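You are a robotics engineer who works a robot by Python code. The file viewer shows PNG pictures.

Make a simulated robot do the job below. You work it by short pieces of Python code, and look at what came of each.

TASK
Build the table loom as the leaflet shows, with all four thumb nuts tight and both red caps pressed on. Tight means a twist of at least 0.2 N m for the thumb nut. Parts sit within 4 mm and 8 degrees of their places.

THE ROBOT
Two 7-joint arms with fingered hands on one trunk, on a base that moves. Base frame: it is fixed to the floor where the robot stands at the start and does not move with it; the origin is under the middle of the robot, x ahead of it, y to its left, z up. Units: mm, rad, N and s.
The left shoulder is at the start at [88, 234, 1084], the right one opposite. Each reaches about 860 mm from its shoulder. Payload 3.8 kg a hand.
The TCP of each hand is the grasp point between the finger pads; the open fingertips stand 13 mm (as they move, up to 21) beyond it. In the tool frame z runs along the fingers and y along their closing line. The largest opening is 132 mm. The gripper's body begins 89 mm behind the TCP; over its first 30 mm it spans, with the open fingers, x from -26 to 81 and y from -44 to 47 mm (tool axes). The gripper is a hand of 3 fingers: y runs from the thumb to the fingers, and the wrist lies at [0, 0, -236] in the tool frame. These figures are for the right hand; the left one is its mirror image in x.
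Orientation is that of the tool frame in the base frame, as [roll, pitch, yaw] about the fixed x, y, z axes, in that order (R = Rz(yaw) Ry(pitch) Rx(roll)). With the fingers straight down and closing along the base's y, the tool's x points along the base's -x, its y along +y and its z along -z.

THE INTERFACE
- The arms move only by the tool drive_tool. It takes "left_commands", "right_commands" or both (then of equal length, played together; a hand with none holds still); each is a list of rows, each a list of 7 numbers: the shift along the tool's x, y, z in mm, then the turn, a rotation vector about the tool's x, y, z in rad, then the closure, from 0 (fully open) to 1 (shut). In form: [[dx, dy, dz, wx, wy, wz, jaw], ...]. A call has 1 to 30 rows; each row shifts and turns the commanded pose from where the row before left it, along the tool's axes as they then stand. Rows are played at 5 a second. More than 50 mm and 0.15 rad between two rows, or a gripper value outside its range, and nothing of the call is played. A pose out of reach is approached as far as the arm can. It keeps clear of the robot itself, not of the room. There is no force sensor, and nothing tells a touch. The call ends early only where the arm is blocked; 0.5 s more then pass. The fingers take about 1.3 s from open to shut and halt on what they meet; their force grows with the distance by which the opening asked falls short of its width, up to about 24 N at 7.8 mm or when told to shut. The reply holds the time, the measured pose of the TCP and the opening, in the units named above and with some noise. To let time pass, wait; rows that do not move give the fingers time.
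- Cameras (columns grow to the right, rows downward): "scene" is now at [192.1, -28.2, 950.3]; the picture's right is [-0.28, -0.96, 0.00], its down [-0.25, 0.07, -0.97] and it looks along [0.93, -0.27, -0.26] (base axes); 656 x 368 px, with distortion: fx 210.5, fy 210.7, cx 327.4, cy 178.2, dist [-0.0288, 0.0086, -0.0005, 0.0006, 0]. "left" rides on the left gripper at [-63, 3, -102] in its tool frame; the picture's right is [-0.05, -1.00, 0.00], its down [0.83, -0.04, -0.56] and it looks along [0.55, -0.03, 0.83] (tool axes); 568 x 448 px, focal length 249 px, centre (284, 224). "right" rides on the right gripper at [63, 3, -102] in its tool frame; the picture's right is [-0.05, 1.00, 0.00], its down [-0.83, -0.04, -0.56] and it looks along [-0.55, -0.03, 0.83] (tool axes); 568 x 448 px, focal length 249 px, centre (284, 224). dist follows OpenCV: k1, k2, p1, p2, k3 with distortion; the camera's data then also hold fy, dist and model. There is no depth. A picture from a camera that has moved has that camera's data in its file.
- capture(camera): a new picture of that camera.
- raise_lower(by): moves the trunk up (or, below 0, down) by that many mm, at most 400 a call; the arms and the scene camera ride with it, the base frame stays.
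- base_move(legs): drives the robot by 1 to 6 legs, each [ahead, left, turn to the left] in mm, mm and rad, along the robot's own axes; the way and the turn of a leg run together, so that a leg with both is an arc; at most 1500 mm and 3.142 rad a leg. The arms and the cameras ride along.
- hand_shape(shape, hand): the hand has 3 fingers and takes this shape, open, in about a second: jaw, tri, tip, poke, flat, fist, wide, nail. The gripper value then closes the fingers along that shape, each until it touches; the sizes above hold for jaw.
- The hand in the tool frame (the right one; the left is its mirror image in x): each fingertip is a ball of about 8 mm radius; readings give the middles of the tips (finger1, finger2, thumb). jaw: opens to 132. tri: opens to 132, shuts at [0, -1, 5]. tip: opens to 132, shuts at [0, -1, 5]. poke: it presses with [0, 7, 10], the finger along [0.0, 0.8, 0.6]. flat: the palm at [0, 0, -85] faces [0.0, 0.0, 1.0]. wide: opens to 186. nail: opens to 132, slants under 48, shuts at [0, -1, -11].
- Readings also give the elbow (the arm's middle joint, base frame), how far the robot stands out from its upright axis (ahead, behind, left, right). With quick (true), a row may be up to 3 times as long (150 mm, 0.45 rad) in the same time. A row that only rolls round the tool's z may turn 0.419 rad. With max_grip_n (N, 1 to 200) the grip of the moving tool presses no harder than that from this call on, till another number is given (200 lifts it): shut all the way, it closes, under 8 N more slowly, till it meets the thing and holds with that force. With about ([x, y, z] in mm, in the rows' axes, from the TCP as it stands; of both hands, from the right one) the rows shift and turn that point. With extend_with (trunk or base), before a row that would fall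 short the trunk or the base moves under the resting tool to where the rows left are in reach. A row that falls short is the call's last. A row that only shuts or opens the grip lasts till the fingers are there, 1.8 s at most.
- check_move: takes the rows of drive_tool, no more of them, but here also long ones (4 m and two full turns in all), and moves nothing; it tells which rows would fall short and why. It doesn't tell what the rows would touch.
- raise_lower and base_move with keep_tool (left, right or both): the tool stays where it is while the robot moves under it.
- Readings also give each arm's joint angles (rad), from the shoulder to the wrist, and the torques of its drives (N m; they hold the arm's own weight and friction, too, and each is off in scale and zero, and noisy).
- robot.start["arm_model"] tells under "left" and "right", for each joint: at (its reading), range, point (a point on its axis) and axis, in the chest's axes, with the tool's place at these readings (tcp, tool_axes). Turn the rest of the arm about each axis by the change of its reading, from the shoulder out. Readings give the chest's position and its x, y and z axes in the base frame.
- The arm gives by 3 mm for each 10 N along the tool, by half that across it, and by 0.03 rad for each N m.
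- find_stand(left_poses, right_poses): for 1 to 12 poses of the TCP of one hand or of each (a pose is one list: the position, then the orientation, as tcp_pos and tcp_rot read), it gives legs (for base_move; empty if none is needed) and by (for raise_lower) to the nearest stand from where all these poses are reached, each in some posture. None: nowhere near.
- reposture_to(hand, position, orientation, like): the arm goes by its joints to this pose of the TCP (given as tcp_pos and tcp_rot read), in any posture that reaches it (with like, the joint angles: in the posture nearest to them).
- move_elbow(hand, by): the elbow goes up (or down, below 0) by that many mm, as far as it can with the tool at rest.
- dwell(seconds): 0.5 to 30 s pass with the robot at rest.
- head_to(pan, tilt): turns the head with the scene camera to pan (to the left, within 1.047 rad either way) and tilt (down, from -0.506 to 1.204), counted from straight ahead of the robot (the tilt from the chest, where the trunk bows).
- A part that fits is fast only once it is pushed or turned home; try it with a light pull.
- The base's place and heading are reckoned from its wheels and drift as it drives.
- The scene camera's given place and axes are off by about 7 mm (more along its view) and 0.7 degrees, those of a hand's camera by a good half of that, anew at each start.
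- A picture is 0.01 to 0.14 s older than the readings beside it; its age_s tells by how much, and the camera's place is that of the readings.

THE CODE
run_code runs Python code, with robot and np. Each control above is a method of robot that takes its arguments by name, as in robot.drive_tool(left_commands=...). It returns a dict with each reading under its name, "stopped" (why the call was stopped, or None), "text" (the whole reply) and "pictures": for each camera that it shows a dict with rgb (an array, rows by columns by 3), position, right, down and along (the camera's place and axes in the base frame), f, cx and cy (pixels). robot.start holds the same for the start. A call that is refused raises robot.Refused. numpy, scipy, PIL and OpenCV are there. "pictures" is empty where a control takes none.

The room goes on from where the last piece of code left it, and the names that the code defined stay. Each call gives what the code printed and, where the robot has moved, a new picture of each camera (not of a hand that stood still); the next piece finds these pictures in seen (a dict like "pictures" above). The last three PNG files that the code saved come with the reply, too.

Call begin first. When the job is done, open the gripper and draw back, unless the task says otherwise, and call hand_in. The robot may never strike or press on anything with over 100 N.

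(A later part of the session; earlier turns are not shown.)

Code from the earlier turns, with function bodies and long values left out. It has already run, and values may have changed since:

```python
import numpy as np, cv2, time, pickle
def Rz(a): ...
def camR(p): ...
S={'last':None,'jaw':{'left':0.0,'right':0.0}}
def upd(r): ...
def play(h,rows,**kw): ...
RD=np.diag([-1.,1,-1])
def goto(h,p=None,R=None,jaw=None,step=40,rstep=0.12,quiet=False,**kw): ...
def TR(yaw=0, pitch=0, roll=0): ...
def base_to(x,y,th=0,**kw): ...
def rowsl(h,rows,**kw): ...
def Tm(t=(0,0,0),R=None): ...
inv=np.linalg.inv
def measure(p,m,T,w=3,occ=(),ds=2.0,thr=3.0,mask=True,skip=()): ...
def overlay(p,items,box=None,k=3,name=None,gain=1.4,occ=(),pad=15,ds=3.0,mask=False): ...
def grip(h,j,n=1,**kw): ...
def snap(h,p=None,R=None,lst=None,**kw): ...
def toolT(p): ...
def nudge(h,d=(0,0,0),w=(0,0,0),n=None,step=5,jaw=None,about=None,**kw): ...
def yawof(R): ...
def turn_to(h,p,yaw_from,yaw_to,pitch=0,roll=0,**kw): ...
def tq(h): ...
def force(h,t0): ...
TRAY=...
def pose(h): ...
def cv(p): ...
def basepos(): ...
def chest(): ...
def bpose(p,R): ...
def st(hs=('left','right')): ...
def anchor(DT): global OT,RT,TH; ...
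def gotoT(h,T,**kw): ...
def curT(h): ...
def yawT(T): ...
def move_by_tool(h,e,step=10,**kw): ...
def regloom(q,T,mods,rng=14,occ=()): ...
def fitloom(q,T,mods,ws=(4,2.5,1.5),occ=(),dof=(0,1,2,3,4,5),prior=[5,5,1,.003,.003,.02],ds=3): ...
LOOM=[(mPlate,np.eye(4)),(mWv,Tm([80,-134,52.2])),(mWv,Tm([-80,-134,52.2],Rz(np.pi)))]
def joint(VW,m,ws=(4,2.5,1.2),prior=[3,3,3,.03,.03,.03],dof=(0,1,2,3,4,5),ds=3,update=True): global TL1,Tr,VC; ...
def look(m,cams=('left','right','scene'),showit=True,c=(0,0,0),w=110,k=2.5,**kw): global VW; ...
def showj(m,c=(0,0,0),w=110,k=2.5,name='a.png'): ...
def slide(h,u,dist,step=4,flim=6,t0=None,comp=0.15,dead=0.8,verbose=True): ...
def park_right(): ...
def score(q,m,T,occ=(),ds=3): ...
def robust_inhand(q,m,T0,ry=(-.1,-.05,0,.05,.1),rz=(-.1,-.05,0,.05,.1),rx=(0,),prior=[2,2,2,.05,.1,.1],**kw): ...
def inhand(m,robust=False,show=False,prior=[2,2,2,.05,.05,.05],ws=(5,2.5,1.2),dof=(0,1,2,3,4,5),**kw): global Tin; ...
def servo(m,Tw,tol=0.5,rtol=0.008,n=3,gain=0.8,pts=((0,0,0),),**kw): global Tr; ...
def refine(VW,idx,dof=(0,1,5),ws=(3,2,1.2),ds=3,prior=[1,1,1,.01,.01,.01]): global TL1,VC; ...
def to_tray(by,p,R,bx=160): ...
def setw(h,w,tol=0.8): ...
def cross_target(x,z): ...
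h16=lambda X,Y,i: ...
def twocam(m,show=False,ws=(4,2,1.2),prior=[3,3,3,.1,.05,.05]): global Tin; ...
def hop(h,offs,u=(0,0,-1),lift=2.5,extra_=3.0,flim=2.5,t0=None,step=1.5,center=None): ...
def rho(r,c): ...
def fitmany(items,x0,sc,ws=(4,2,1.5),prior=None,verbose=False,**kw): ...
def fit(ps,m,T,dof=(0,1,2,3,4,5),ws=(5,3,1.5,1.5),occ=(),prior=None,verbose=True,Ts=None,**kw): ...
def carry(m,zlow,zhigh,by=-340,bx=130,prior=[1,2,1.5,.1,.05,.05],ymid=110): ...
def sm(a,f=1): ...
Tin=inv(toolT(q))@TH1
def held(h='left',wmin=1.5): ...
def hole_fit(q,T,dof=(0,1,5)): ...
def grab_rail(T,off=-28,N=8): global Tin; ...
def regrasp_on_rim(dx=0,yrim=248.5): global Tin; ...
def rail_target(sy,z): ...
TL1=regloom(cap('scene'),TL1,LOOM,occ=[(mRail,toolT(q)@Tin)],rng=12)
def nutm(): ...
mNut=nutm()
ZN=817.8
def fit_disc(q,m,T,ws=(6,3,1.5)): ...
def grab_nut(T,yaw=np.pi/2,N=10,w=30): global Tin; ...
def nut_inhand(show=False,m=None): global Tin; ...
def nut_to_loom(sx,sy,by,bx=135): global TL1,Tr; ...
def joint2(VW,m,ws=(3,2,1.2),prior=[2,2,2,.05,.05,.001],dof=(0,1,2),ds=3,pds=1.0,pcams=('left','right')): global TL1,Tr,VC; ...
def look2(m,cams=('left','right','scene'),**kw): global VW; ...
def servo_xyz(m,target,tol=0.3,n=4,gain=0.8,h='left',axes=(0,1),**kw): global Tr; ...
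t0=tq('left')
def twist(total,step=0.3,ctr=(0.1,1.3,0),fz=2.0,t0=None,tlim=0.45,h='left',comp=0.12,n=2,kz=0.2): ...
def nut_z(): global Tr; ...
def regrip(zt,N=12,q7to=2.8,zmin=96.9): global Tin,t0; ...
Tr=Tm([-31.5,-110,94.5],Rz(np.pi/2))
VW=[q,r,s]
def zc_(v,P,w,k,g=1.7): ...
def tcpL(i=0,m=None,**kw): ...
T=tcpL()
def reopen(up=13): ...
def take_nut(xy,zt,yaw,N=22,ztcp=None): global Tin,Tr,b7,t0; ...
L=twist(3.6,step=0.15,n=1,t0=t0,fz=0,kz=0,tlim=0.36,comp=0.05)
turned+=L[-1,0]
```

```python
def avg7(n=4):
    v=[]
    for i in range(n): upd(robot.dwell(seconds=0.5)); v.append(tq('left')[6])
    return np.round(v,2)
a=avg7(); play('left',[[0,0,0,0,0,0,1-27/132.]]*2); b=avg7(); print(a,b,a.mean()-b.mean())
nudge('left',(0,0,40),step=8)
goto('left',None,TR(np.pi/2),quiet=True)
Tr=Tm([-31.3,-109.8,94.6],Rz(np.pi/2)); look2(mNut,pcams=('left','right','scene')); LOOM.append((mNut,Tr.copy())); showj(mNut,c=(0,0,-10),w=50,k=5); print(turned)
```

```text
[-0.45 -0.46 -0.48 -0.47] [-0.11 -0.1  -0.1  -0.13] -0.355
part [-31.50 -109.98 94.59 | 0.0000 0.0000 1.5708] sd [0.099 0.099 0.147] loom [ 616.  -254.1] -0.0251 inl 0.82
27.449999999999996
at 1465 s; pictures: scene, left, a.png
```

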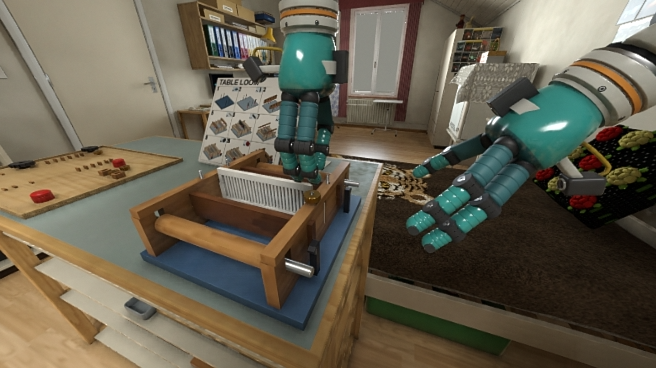

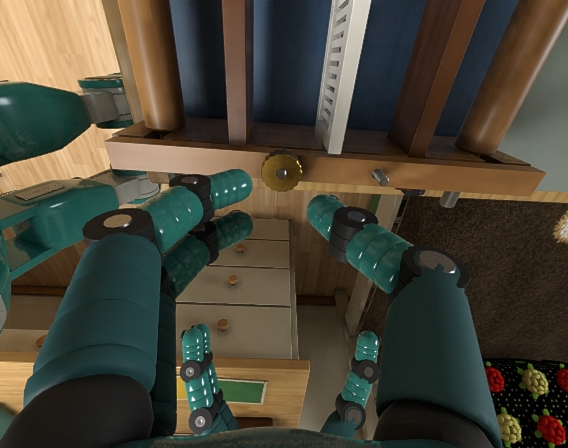

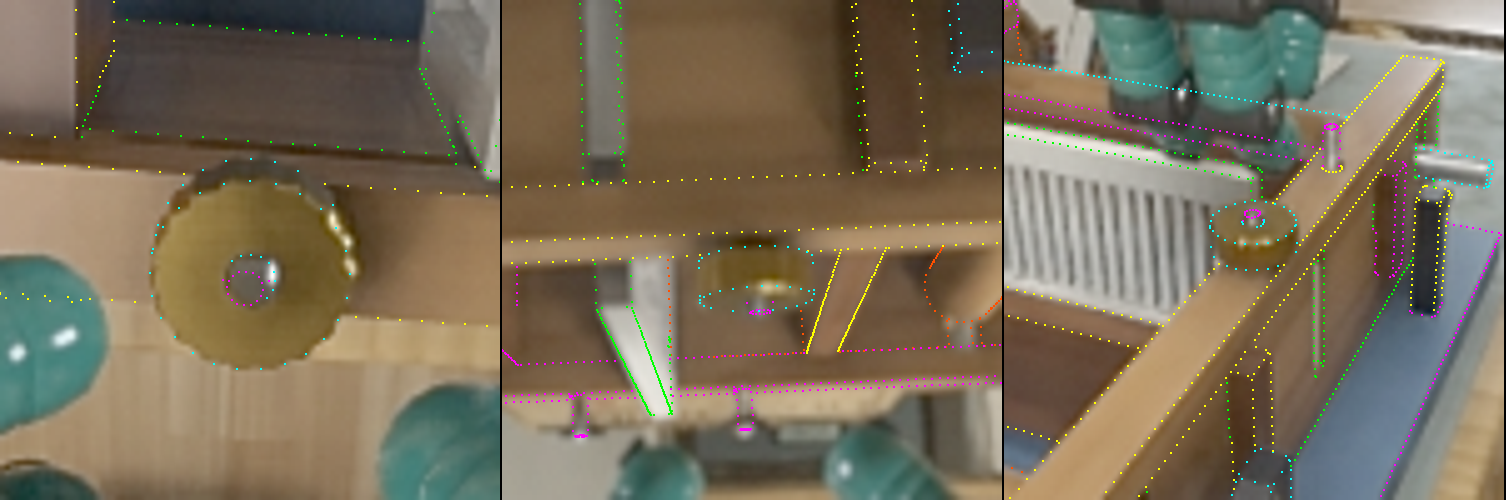

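```python
def twist(total,step=0.3,ctr=(0.1,1.3,0),t0=None,tlim=0.45,h='left',comp=0.05,feed=0.0,fz=None,flim=6.5):
    done=0; d=np.zeros(3); log=[]
    while done<total-1e-6:
        s_=min(step,total-done); n=int(np.ceil(s_/0.1501)); R=pose(h)[1]; dt=(R.T@d+[0,0,feed*s_/(2*np.pi)])/n
        r=rowsl(h,[[*map(float,dt),0,0,float(s_/n),S['jaw'][h]]]*n,about=[float(c) for c in ctr]); done+=s_
        F_=force(h,t0); t7=tq(h)[6]-t0[6]; log.append((done,t7,*F_[:3]))
        d=np.r_[np.where(abs(F_[:2])>1.5,F_[:2]*comp,0),0 if fz is None else np.clip((F_[2]-fz)*0.2,-0.5,0.5)]
        if abs(t7)>tlim or r.get('stopped') or np.linalg.norm(F_[:2])>flim: break
    L=np.array(log); print('twist %.2f q7 %.2f w %.1f'%(done,r[h+'_joint angles'][6],r[h+'_gripper_width']),'t7',(L[:,1]*100).round().astype(int).tolist(),'Fxy',np.hypot(L[:,2],L[:,3]).round().astype(int).tolist(),'Fz',L[:,4].round().astype(int).tolist())
    return L
def back_to_tray(by,p,yaw=np.pi/2,bx=145,w=90):
    park_right(); b=basepos()[0]; goto('left',[570,max(pose('left')[0][1],b[1]+200),1000],TR(np.pi/2),quiet=True); setw('left',w)
    upd(robot.head_to(pan=0.4,tilt=0.5)); base_to(bx,by); q=snap('left',p,TR(yaw)); return q
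def reg_discs(q,keys,rng=12):
    """shift of the tray from the named discs"""
    refs=[TRAY[k] for k in keys]; best=None
    for dx in np.arange(-rng,rng+1,2.):
        for dy in np.arange(-rng,rng+1,2.):
            sc=sum(measure(q,m,Tm([dx,dy,0])@T,1.5,ds=3)['w'].sum() for m,T in refs)
            if best is None or sc>best[0]: best=(sc,[dx,dy])
    x=fitmany(lambda x:[(q,m,Tm([*x,0])@T,()) for m,T in refs],best[1],[1,1],ws=(3,2,1.5),ds=1.5); print('tray shift',x,'inl %.2f'%S['inl']); return Tm([*x,0])
for k in TRAY:
    if k[0]=='n': TRAY[k]=(mNut,Tm([*TRAY[k][1][:2,3],ZN]))
q=back_to_tray(130,[672,345,880])
DT=reg_discs(q,['n2','n3','c1']); overlay(q,[(m,DT@T) for m,T in TRAY.values()],box=(84,50,484,350),k=3,name='a.png'); anchor(DT)
```

```text
setw 89.8 [[-11.1, 53.1, 5.0], [12.6, 53.2, 5.3], [-0.5, -54.8, 3.3]]
base (array([140.836, 121.567]), np.float64(-0.002693500827690154)) 
tray shift [ 4.428 -4.811] inl 0.77
at 1481 s; pictures: scene, right, left, a.png
```

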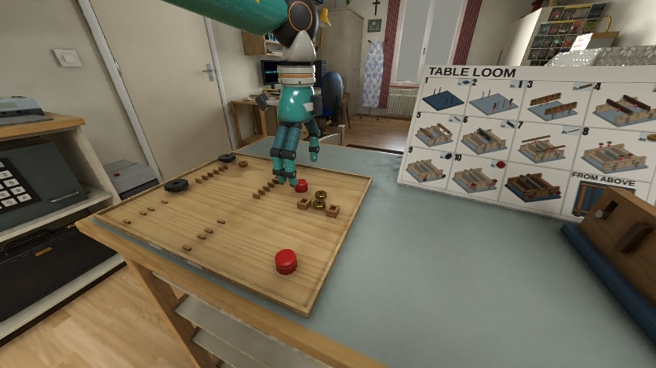

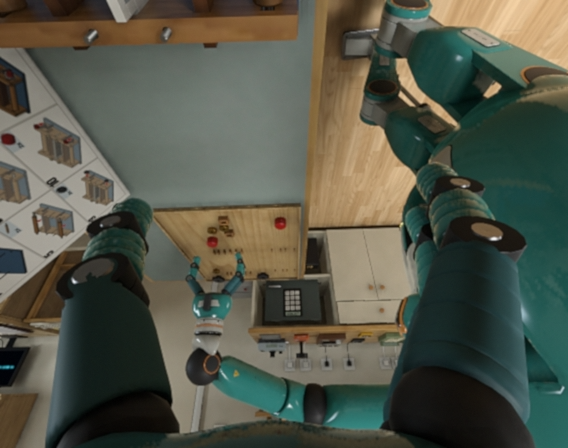

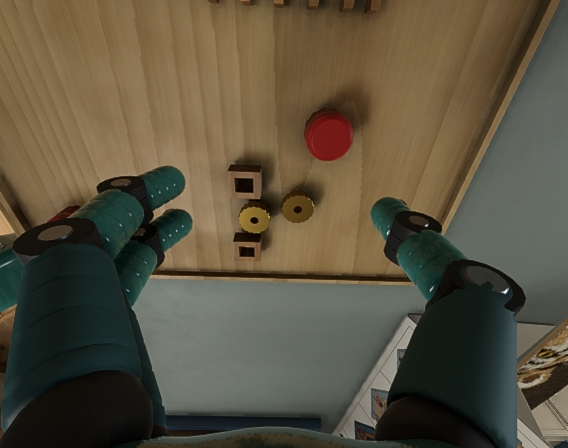

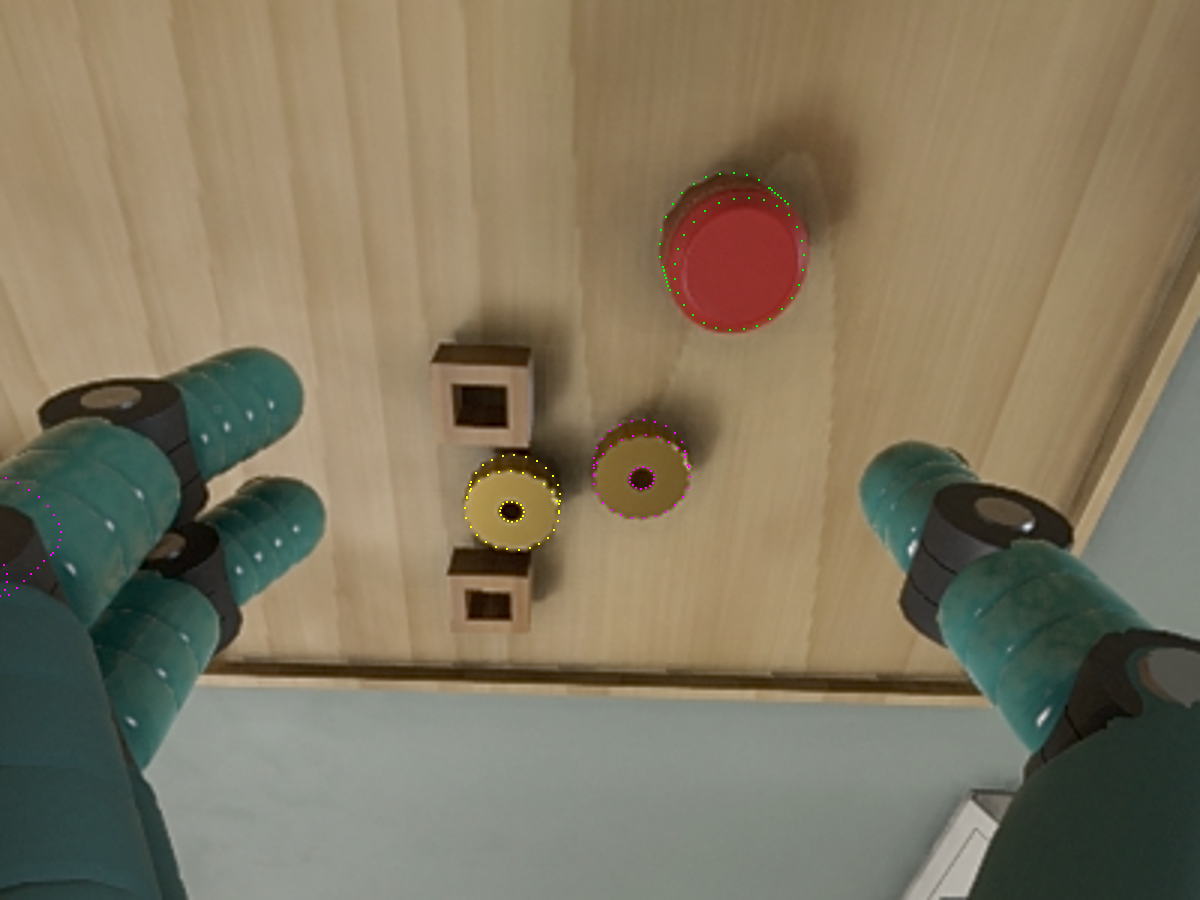

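```python
T=TRAY['n2'][1]
goto('left',[T[0,3],T[1,3],875],TR(0.15),quiet=True)
q=grab_nut(T,yaw=0.15,w=28); TRAY.pop('n2')
```

```text
setw 27.6 [[-12.8, 21.1, 4.7], [12.3, 21.1, 4.9], [-0.2, -23.0, 4.3]]
fit [684.41 316.79 817.80 | 0.0000 0.0000 0.1500] n 135 inl 0.65 sd [0.071 0.079]
[0.56 -1.78 -0.04 | 0.0023 -0.0025 0.0011]
slide 1:-1.3[0.4, -0.1, 0.0] 2:-1.2[0.4, 0.0, 0.0] 3:-1.3[0.4, -0.0, 0.0] 4:0.3[1.4, -0.1, 0.0] 5:3.8[-0.4, 0.2, 0.0] moved [-0.5 -0.2 -5. ]
fit [684.01 317.40 817.80 | 0.0000 0.0000 0.1500] n 133 inl 0.66 sd [0.065 0.06 ]
[-0.05 0.36 0.31 | -0.0015 0.0067 0.0010] [815.652 815.393 816.042]
grip left 1.0 w 16.8 [[-11.6, 16.9, 4.9], [12.0, 19.1, 5.2], [-0.1, -17.9, 4.2]] 
[ 0.8 -0.5  1.8  0.1  0.  -0. ]
fit [683.42 317.13 817.80 | 0.0000 0.0000 0.1500] n 72 inl 0.85 sd [0.073 0.082]
[0.43 1.95 2.39 | -0.0033 0.0069 0.0011]
t 1495.8 inhand [0.06 2.12 1.86 | 0.0279 -0.0168 0.0010] inl 0.81 [0.339 0.088 0.634 0.025 0.017] 18.3 [[-12.0, 16.5, 5.3], [12.3, 17.1, 4.7], [0.3, -16.0, 3.2]]
at 1496 s; pictures: scene, left, b.png
```

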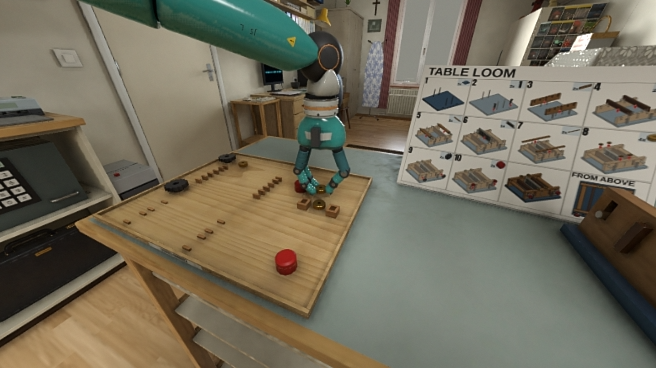

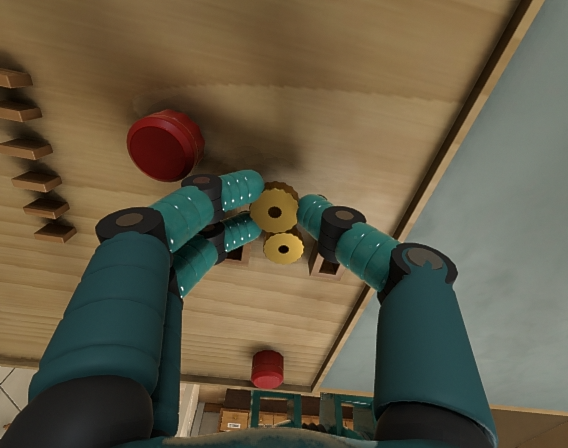

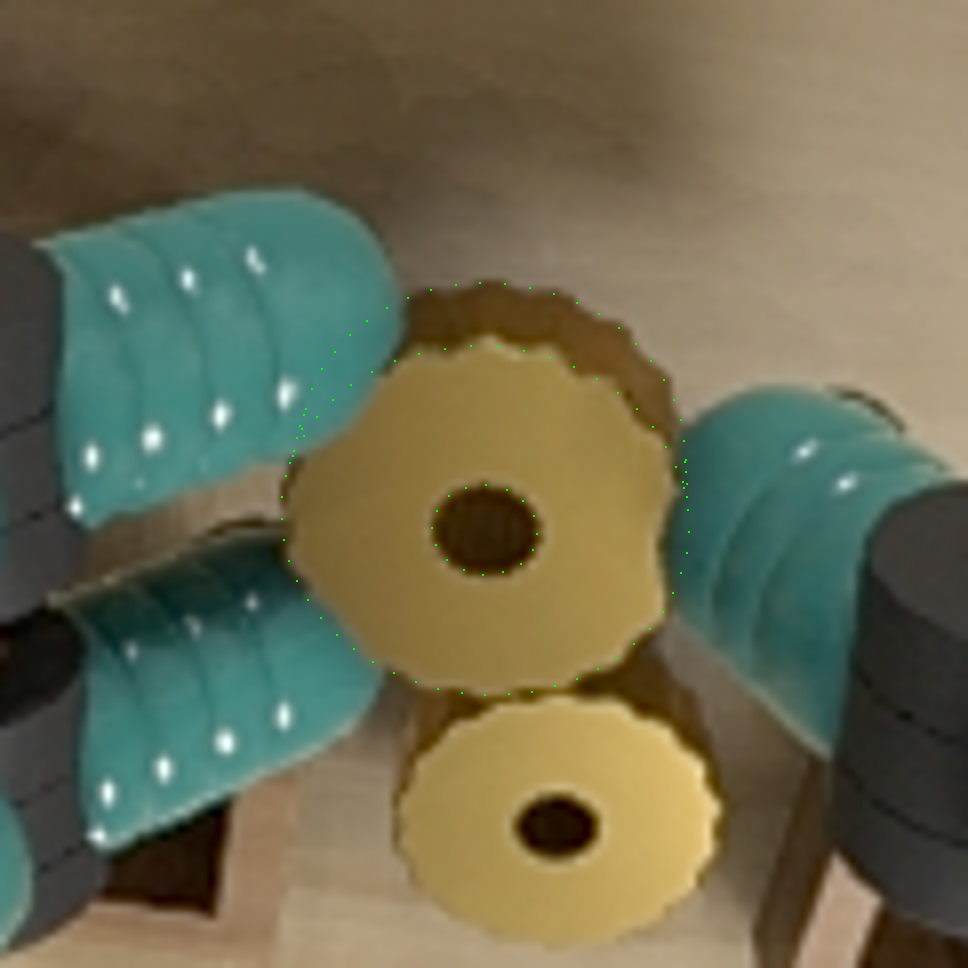

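```python
def set_nut(sx,sy):
    global Tr,t0
    q=nut_inhand(); Tr=Tm((inv(TL1)@curT('left')@Tin)[:3,3],Rz(np.pi/2)); look2(mNut,ws=(5,3,1.2))
    tg=[32*sx+0.4,110*sy,112.5]
    servo_xyz(mNut,tg,tol=0.45,n=3,gain=0.7)
    e=np.array(tg)-Tr[:3,3]
    if abs(e[:2]).max()>0.3: nudge('left',TL1[:3,:3]@[0.7*e[0],0.7*e[1],0],n=1)
    t0=tq('left'); d,ax=slide('left',(0,0,-1),Tr[2,3]-98.3+2.5,step=1.5,flim=4.0,t0=t0,comp=0.1)
    Tr=Tm([tg[0],tg[1],Tr[2,3]-d+1.5],Rz(np.pi/2)); look2(mNut,ws=(5,3,1.2)); showj(mNut,c=(0,0,-10),w=40,k=6); print(force('left',t0).round(1))
nudge('left',(0,0,15),step=8); goto('left',None,TR(np.pi/2),quiet=True); held()
nut_to_loom(1,-1,-490,bx=145)
goto('right',[645,-510,935],TR(np.pi/2,0,0.75),quiet=True,step=30)
set_nut(1,-1)
```

```text
base (array([ 138.181, -129.397]), np.float64(-0.001693500827690153)) 
base (array([ 144.083, -479.823]), np.float64(-0.010693500827690106)) 
  loom scene [605.61 -257.72 817.40 | 0.0000 0.0000 -0.0334]
t 1517.0 inhand [-0.08 1.79 1.42 | -0.0026 0.0205 0.0013] inl 0.86 [0.338 0.089 0.624 0.028 0.019] 17.9 [[-12.0, 15.1, 4.6], [11.8, 16.0, 4.6], [0.1, -15.4, 2.9]]
part [30.68 -112.57 130.60 | 0.0000 0.0000 1.5708] sd [0.125 0.117 0.156] loom [ 607.  -257.2] -0.0362 inl 0.82
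part [32.59 -110.13 114.20 | 0.0000 0.0000 1.5708] sd [0.121 0.1   0.153] loom [ 606.5 -257.6] -0.0360 inl 0.84
slide 2:1.7[0.0, 0.1, 0.0] 3:1.9[-0.3, 0.8, 0.0] 4:2.2[-0.1, 0.5, 0.0] 6:3.1[-0.6, 0.5, 0.0] 8:3.0[-0.5, 0.8, 0.0] 9:2.3[-0.3, 0.7, 0.0] 10:2.2[0.0, -0.9, 0.0] 12:2.4[-0.3, 0.2, 0.0] 14:3.4[-0.6, 0.4, 0.0] 15:-0.5[0.2, -0.7, 0.0] 16:4.6[2.0, -0.2, 0.0] moved [ -0.6  -0.  -14.3]
part [32.85 -109.94 98.29 | 0.0000 0.0000 1.5708] sd [0.134 0.112 0.194] loom [ 607.1 -257.6] -0.0361 inl 0.84
[ 1.7 -0.9  4.5 -0.   0.   0. ]
at 1525 s; pictures: scene, right, left, a.png
```

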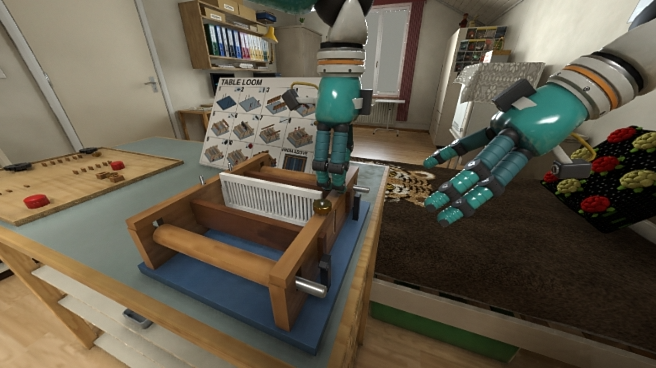

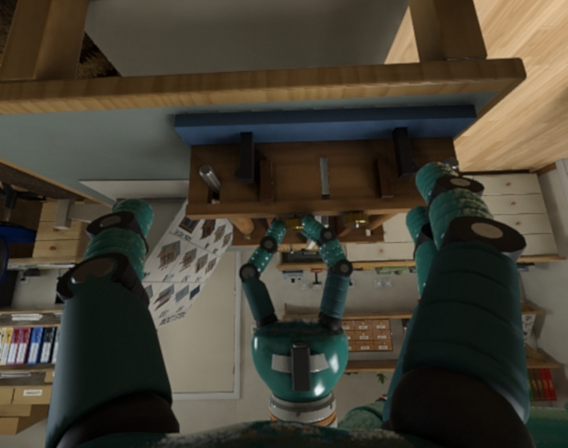

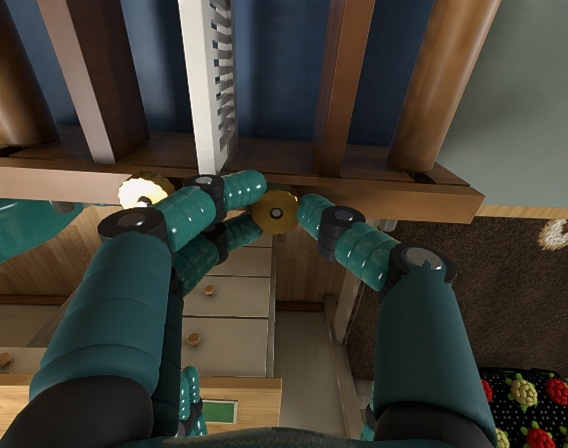

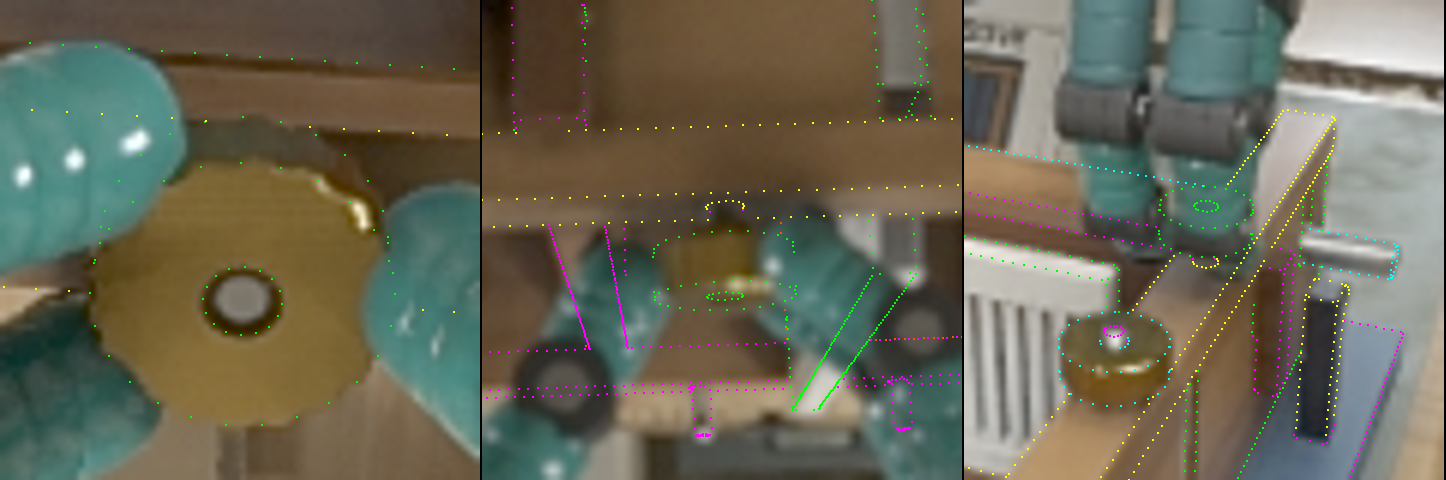

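```python
def run_nut(xy,first=True,maxn=4):
    global turned
    if first:
        L=twist(S['last']['left_joint angles'][6]+2.75,step=0.45,t0=t0,fz=3,tlim=0.2); turned=L[-1,0]
        if abs(L[-1,1])>0.2 or S['last']['left_joint angles'][6]>-2.6: return False
    for k in range(maxn):
        zt=max(98.3-turned/(2*np.pi)*0.95,94.6); reopen()
        yw=yawof(pose('left')[1])+(2.72-S['last']['left_joint angles'][6]); yw=(yw+np.pi)%(2*np.pi)-np.pi
        q7=S['last']['left_joint angles'][6]; a=2.82-q7; n=int(np.ceil(a/0.4)); rowsl('left',[[0,0,0,0,0,float(-a/n),S['jaw']['left']]]*n)
        take_nut(xy,zt,yawof(pose('left')[1])-0.1,N=15 if turned<19 else 20,ztcp=max(zt+2.2,97.4))
        L=twist(5.45,step=0.45 if turned<17 else 0.15,t0=t0,tlim=0.2 if turned<17 else 0.36,feed=1.0 if zt>96 else 0); turned+=L[-1,0]; print('turned %.1f'%turned)
        if L[-1,0]<5.4: return True
    return False
print(run_nut((32.6,-110),maxn=3))
q=nut_inhand(True)
```

```text
twist 3.82 q7 -2.74 w 15.9 t7 [-5, -8, -9, -4, -7, -8, -6, -7, -8] Fxy [3, 3, 2, 3, 3, 2, 3, 3, 1] Fz [6, 3, 3, 2, 4, 2, 3, 2, 1]
part [33.24 -109.63 97.98 | 0.0000 0.0000 1.5708] sd [0.079 0.13  0.195] loom [ 605.8 -257.5] -0.0358 inl 0.81
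take shift [  0.4   0.3 -12.5] tilt [0.005 0.002]
grip left 1.0 w 15.6 [[-11.6, 15.5, 4.6], [11.5, 15.3, 5.3], [0.4, -16.9, 4.4]] 
base7 [-0.1  -0.11 -0.1  -0.11] F before/after [-0.2 -0.3  1. ] [ 0.   1.5 -0.5]
twist 5.45 q7 -2.74 w 14.3 t7 [-5, 2, -7, -4, -5, -2, -4, -4, -4, -2, 5, -5, -5] Fxy [3, 4, 3, 3, 3, 4, 1, 3, 1, 3, 2, 1, 0] Fz [0, -4, -2, -3, -3, -2, -2, -3, -4, -3, -4, -3, -3]
turned 9.3
part [32.83 -109.69 97.50 | 0.0000 0.0000 1.5708] sd [0.087 0.119 0.179] loom [ 606.7 -257.5] -0.0364 inl 0.80
take shift [  0.8   1.  -13.4] tilt [-0.     0.002]
grip left 1.0 w 14.6 [[-12.0, 14.4, 4.9], [11.7, 15.5, 5.8], [0.6, -15.2, 3.7]] 
base7 [-0.14 -0.15 -0.1  -0.1 ] F before/after [-0.1  0.6 -0.1] [ 0.1 -0.4 -0.2]
twist 5.45 q7 -2.72 w 13.7 t7 [2, -1, 3, -2, -3, -2, -3, -2, -4, -4, -1, -3, -1] Fxy [2, 3, 2, 3, 3, 4, 5, 3, 5, 3, 3, 3, 3] Fz [-5, -7, -4, -3, -6, -6, -6, -3, -6, -7, -7, -5, -4]
turned 14.7
part [33.13 -109.82 96.46 | 0.0000 0.0000 1.5708] sd [0.081 0.109 0.171] loom [ 606.4 -257.6] -0.0364 inl 0.81
take shift [  0.8   1.2 -14.2] tilt [0.003 0.002]
grip left 1.0 w 16.3 [[-12.2, 15.8, 5.6], [11.8, 15.8, 5.8], [0.6, -15.0, 3.7]] 
base7 [-0.16 -0.16 -0.09 -0.13] F before/after [-0.6 -0.2 -0.6] [-0.5  0.  -1.7]
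twist 5.45 q7 -2.73 w 15.2 t7 [-1, -2, -2, -4, -2, 1, 1, -2, -4, -2, -2, 6, -1] Fxy [2, 3, 3, 3, 4, 3, 3, 5, 4, 3, 4, 2, 1] Fz [-5, -5, -5, -3, -5, -3, -4, -8, -4, -7, -5, -6, -7]
turned 20.2
False
t 1602.4 inhand [0.17 1.71 2.17 | 0.0139 -0.0411 0.0000] inl 0.80 [0.466 0.16  0.859 0.04  0.021] 15.2 [[-11.7, 15.4, 5.1], [12.3, 15.9, 3.6], [0.0, -15.9, 4.1]]
at 1602 s; pictures: scene, left, b.png
```

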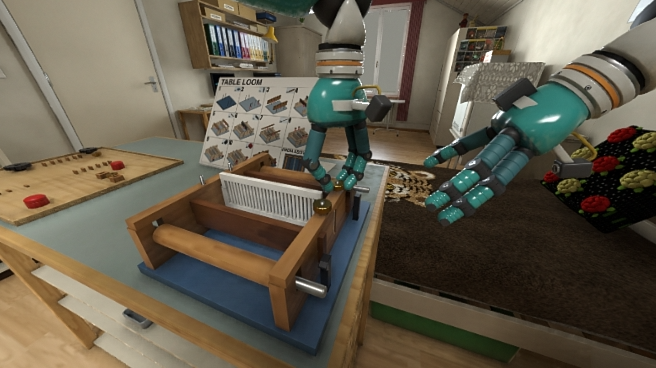

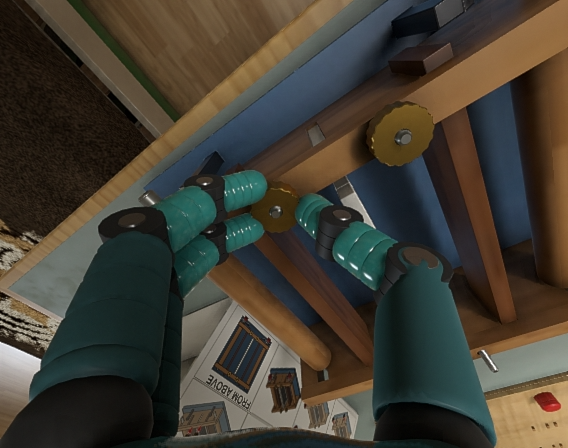

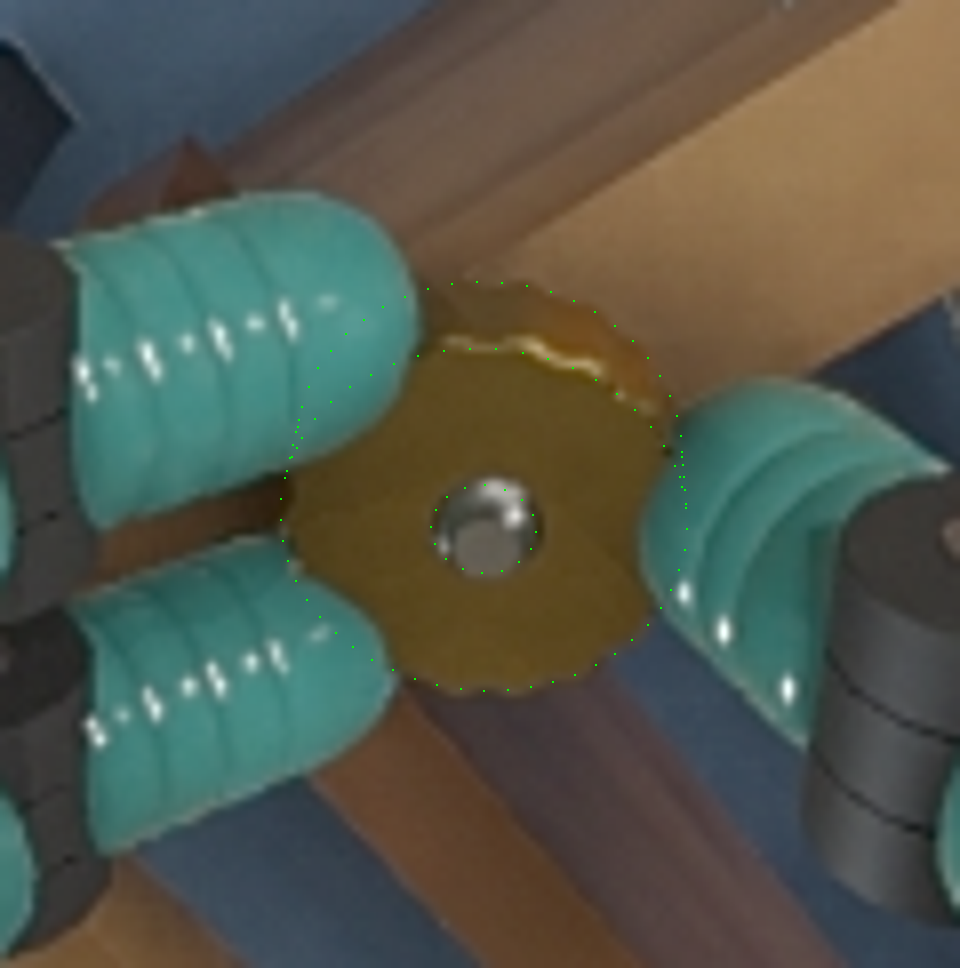

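```python
print(run_nut((32.8,-109.8),first=False,maxn=2))
q=nut_inhand(True)
```

```text
part [33.07 -109.83 95.88 | 0.0000 0.0000 1.5708] sd [0.091 0.114 0.157] loom [ 605.6 -257.5] -0.0355 inl 0.82
take shift [  0.8   1.3 -13.8] tilt [-0.002 -0.008]
grip left 1.0 w 16.0 [[-12.6, 15.8, 4.8], [11.6, 16.1, 5.5], [0.8, -15.4, 3.5]] 
base7 [-0.12 -0.13 -0.08 -0.16] F before/after [ 0.  -0.5 -0.3] [-0.3 -0.4 -1.2]
twist 5.45 q7 -2.71 w 12.9 t7 [3, 2, -6, -4, -4, -5, -2, -2, -2, -7, -3, -2, -2, -3, -8, -5, -3, -4, 0, -3, -6, -4, -1, -4, -7, -3, -2, -6, -3, 1, -4, -5, -5, -3, -5, -7, -6] Fxy [1, 2, 1, 2, 3, 1, 1, 3, 3, 3, 4, 3, 3, 4, 3, 3, 4, 4, 3, 3, 4, 4, 3, 3, 3, 3, 3, 3, 3, 3, 3, 4, 5, 5, 4, 5, 3] Fz [0, -2, 0, 0, -1, -1, 3, 1, 2, 0, 0, 0, 0, 0, 0, 0, 0, 0, -1, 0, -2, -1, 0, -1, -1, -2, -3, -4, -4, -3, -1, -1, -1, 0, -2, -3, -3]
turned 25.6
part [32.77 -109.60 95.13 | 0.0000 0.0000 1.5708] sd [0.085 0.132 0.213] loom [ 605.8 -257.8] -0.0348 inl 0.81
take shift [  1.6   1.8 -12.2] tilt [0.001 0.004]
grip left 1.0 w 15.7 [[-12.4, 14.1, 5.2], [11.6, 13.7, 3.8], [-0.3, -16.7, 4.3]] 
base7 [-0.17 -0.14 -0.07 -0.13] F before/after [-0.8 -0.1  1. ] [-0.7  1.4 -6.9]
twist 2.25 q7 0.45 w 15.9 t7 [2, -11, -14, -14, -11, -17, -21, -24, -21, -28, -29, -35, -28, -25, -21] Fxy [1, 2, 2, 3, 3, 3, 1, 3, 2, 3, 3, 1, 2, 4, 8] Fz [-8, -6, -6, -7, -5, -4, -7, -8, -8, -7, -6, -7, -8, -4, -5]
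turned 27.9
True
t 1653.9 inhand [-0.06 1.43 2.10 | 0.0249 0.0238 0.0000] inl 0.59 [0.476 0.204 0.954 0.051 0.042] 15.9 [[-11.1, 17.2, 5.8], [12.3, 11.1, 3.9], [0.6, -14.9, 3.2]]
at 1654 s; pictures: scene, left, b.png
```

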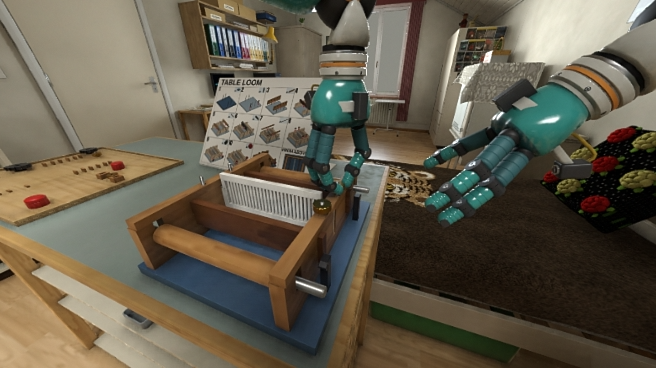

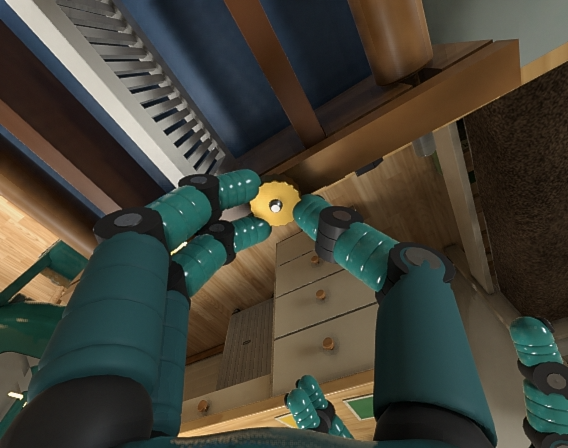

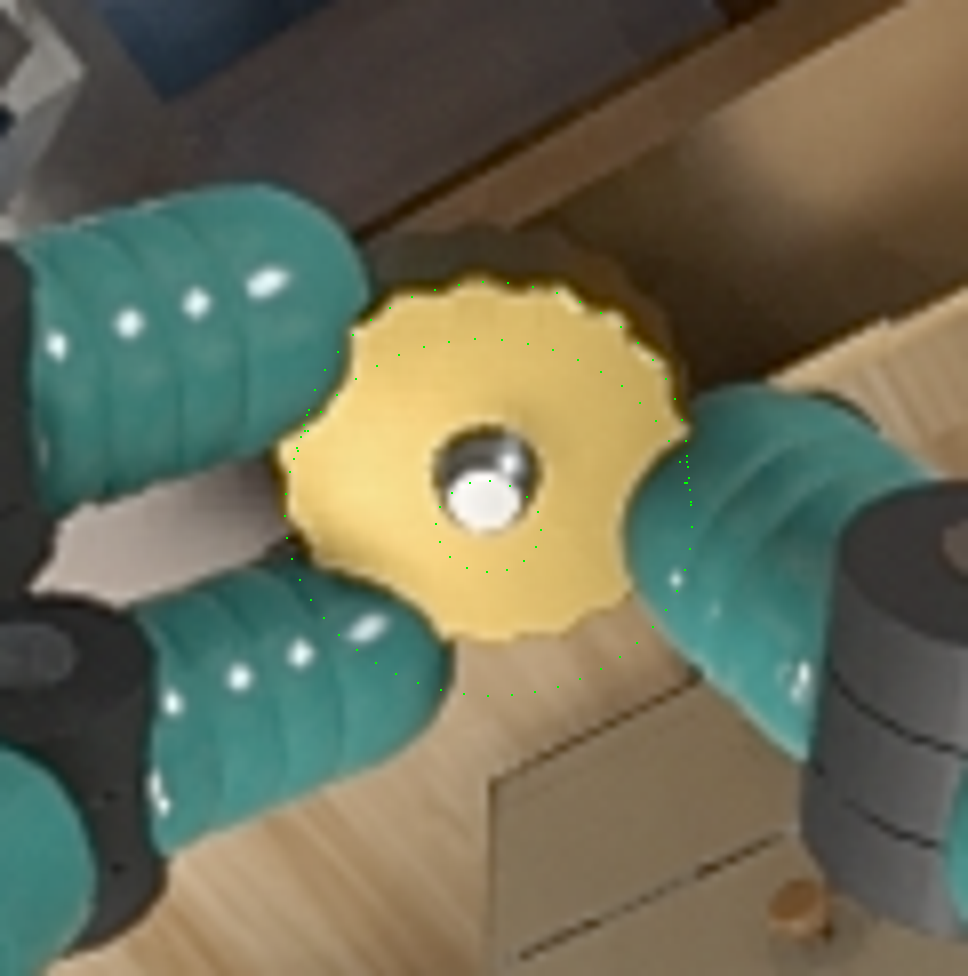

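```python
reopen()
take_nut((32.8,-109.8),94.7,0.1,N=20,ztcp=97.0)
L=twist(1.3,step=0.08,t0=t0,tlim=0.38,comp=0.05)
q=nut_inhand(True); a=avg7(3); print(a-t0[6])
```

```text
part [32.88 -109.82 94.63 | 0.0000 0.0000 1.5708] sd [0.067 0.111 0.177] loom [ 606.3 -257.8] -0.0351 inl 0.81
take shift [ -1.6  -0.8 -14.6] tilt [ 0.001 -0.001]
grip left 1.0 w 17.1 [[-11.8, 15.8, 5.2], [12.6, 14.5, 5.3], [-0.2, -17.6, 3.9]] 
base7 [-0.06 -0.08 -0.09 -0.05] F before/after [-0.1  0.5  0.6] [0.1 1.8 0.9]
twist 0.48 q7 -0.85 w 18.2 t7 [-9, -14, -28, -34, -35, -42] Fxy [1, 2, 1, 2, 3, 5] Fz [1, -3, 0, 0, 1, -1]
t 1666.5 inhand [-1.75 1.93 2.37 | 0.0200 -0.0105 0.0000] inl 0.80 [0.353 0.092 0.678 0.022 0.017] 18.1 [[-12.0, 16.8, 5.3], [11.9, 11.4, 4.4], [0.2, -16.0, 3.1]]
[-0.4  -0.38 -0.34]
at 1668 s; pictures: scene, left, b.png
```

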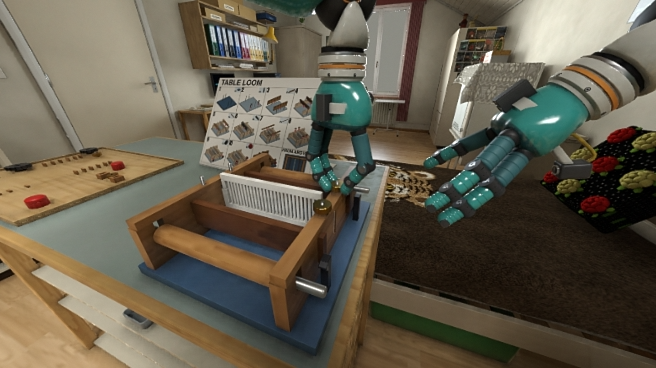

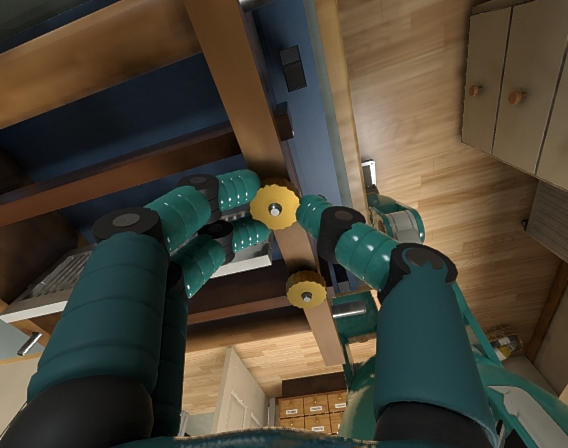

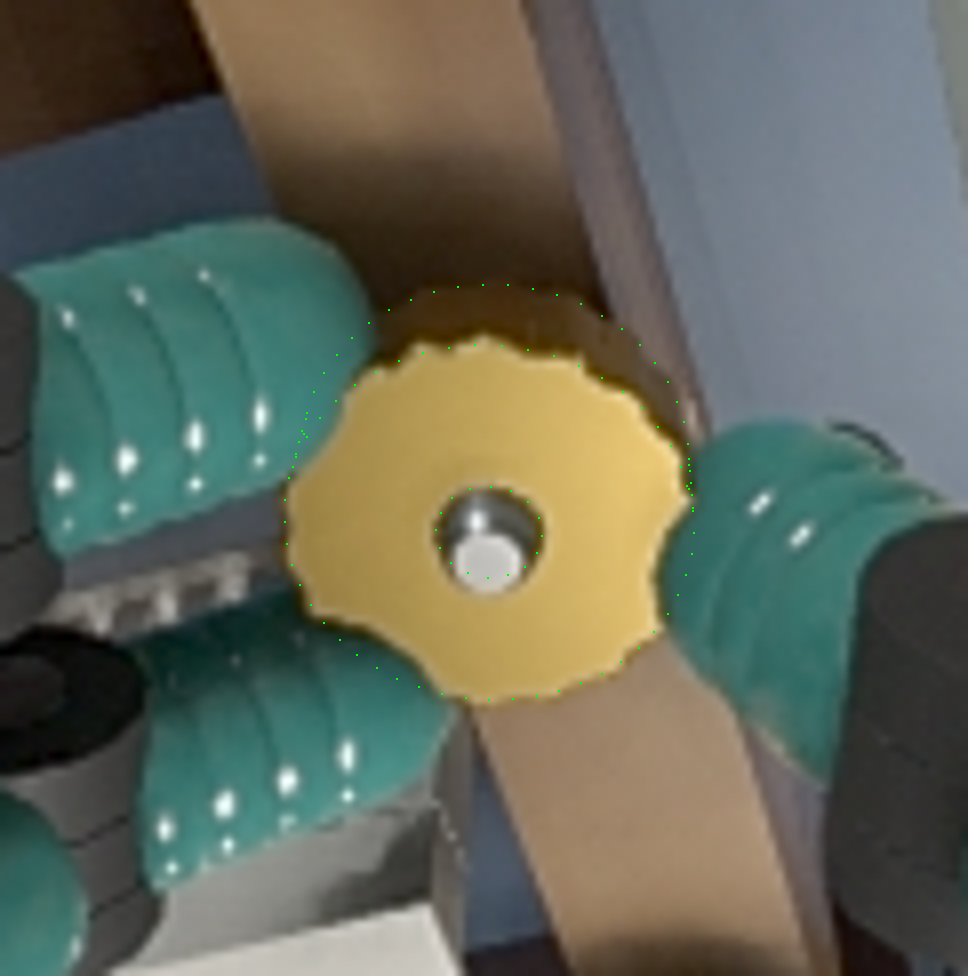

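```python
reopen(20); LOOM.append((mNut,Tm([32.7,-109.8,94.6],Rz(np.pi/2))))
nudge('left',TL1[:3,:3]@[-64,0,0],step=12)
keep=LOOM.pop(-2)
take_nut((-31.5,-110),94.6,0.75,N=20,ztcp=97.0)
L=twist(0.72,step=0.08,t0=t0,tlim=0.35,comp=0.05)
a=avg7(3); print(a-t0[6]); q=nut_inhand(True)
reopen(40); LOOM.append(keep)
```

```text
part [-31.22 -109.93 94.58 | 0.0000 0.0000 1.5708] sd [0.091 0.096 0.151] loom [ 607.3 -257.9] -0.0351 inl 0.79
take shift [  1.9   0.  -20. ] tilt [-0.002  0.004]
grip left 1.0 w 16.9 [[-12.0, 16.1, 4.9], [12.3, 16.3, 5.8], [-0.4, -16.0, 2.1]] 
base7 [-0.13 -0.14 -0.09 -0.15] F before/after [-0.5 -0.4  2.6] [-0.6  0.5  0.8]
twist 0.72 q7 -0.25 w 15.4 t7 [-5, -4, -1, -15, -19, -23, -29, -30, -31] Fxy [3, 3, 3, 3, 4, 3, 4, 3, 3] Fz [1, 1, 0, -3, -3, -2, -3, -2, -2]
[-0.302 -0.302 -0.302]
t 1685.0 inhand [-1.87 2.08 2.36 | -0.0049 -0.0193 0.0000] inl 0.87 [0.302 0.083 0.579 0.02  0.017] 15.0 [[-11.4, 16.9, 5.0], [12.0, 12.3, 4.7], [-0.2, -14.8, 3.7]]
at 1688 s; pictures: scene, left, b.png
```

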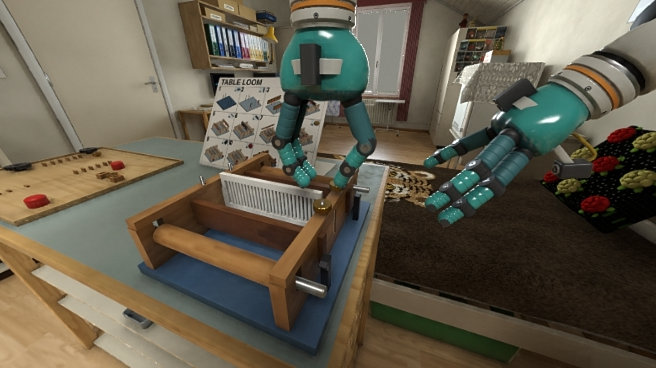

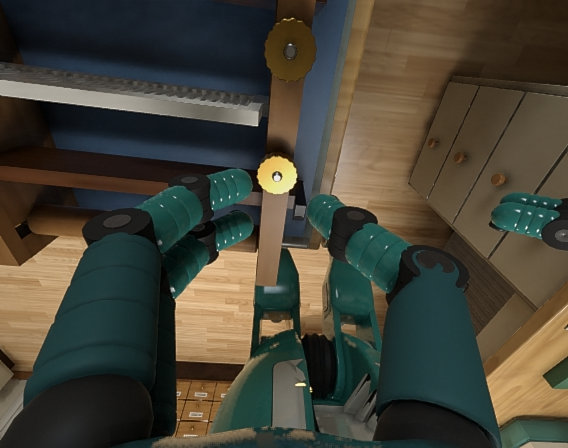

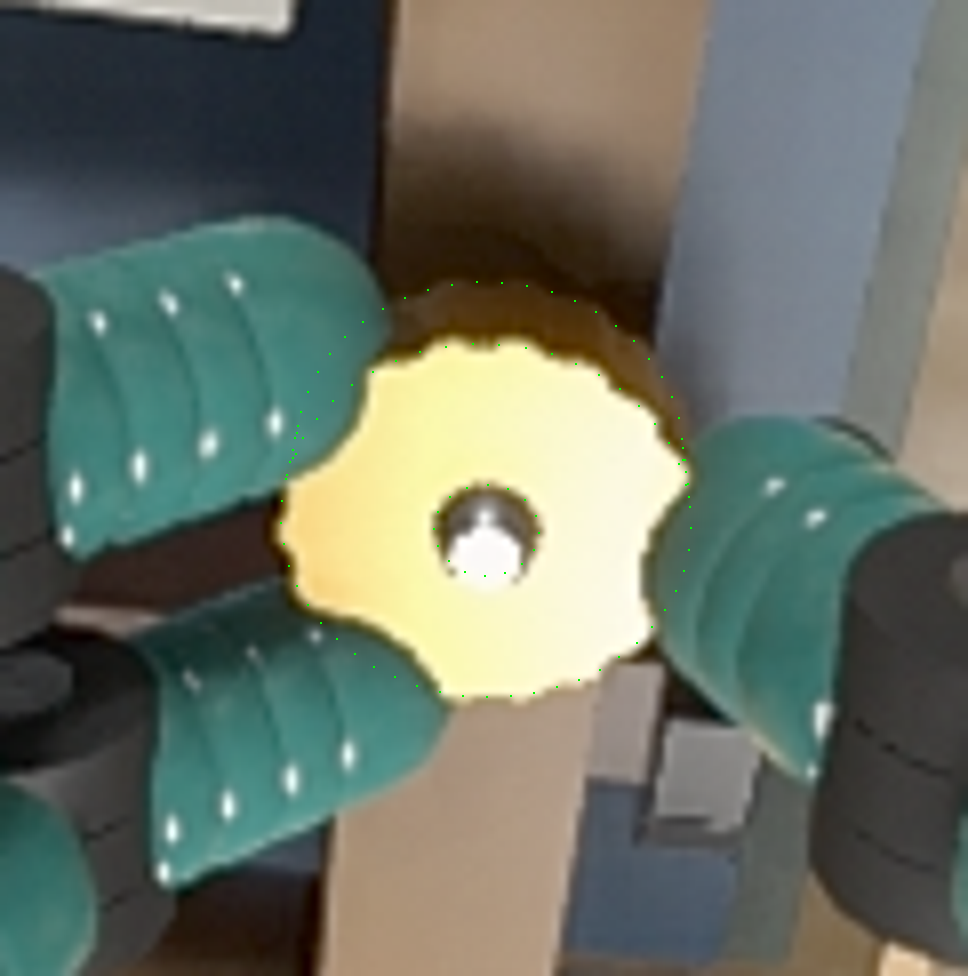

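```python
q=back_to_tray(130,[672,345,880])
DT=reg_discs(q,['n3','c1']); overlay(q,[(m,DT@T) for m,T in TRAY.values()],box=(84,50,484,350),k=2,name='a.png')
if S['inl']>0.6:
    anchor(DT); T=TRAY['n3'][1]
    turn_to('left',[T[0,3],T[1,3],880],np.pi/2,-np.pi/2)
    q=grab_nut(T,yaw=-np.pi/2,w=28); TRAY.pop('n3')
```

```text
setw 90.3 [[-11.4, 53.3, 5.8], [11.9, 53.9, 5.4], [-0.2, -55.2, 3.8]]
base (array([141.348, 122.612]), np.float64(-0.001693500827690153)) 
goto left [670.3 345.2 884.8] err [-1.7  0.2  4.8] [-0.002 -0.007  0.002] w 90.4
fitmany med 0.43 inl 0.60 [98, 92]
tray shift [-0.211 -4.04 ] inl 0.60
setw 27.7 [[-11.5, 21.1, 4.8], [11.8, 21.5, 5.1], [0.2, -22.8, 4.1]]
fit [650.05 306.53 817.80 | 0.0000 0.0000 -1.5708] n 149 inl 0.85 sd [0.072 0.057]
[-0.66 -0.71 -0.86 | -0.0076 -0.0037 -0.0009]
slide 1:0.4[-0.1, -0.3, 0.0] 2:0.8[-0.2, -0.0, 0.0] 3:-0.2[0.4, 0.0, 0.0] 4:0.4[-0.1, -0.2, 0.0] 5:0.6[-0.2, 0.0, 0.0] 6:3.4[-0.8, 0.4, 0.0] moved [ 0.3 -2.  -5.2]
fit [649.99 306.80 817.80 | 0.0000 0.0000 -1.5708] n 149 inl 0.77 sd [0.07  0.068]
[-1.36 -0.50 -0.21 | 0.0025 0.0007 -0.0004] [815.046 814.731 815.629]
grip left 1.0 w 17.1 [[-11.7, 15.6, 5.0], [12.0, 16.6, 4.6], [0.7, -16.3, 4.0]] 
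[-0.1 -0.3  0.7  0.1  0.  -0. ]
fit [649.95 306.64 817.80 | 0.0000 0.0000 -1.5708] n 80 inl 0.84 sd [0.075 0.094]
[-0.21 1.84 1.68 | 0.0044 0.0008 -0.0010]
t 1724.9 inhand [0.15 1.96 2.08 | 0.0582 -0.0304 -0.0011] inl 0.85 [0.383 0.129 0.744 0.032 0.021] 16.4 [[-11.7, 15.6, 5.0], [12.0, 16.6, 4.6], [0.7, -16.3, 4.0]]
at 1725 s; pictures: scene, right, left, a.png, b.png
```

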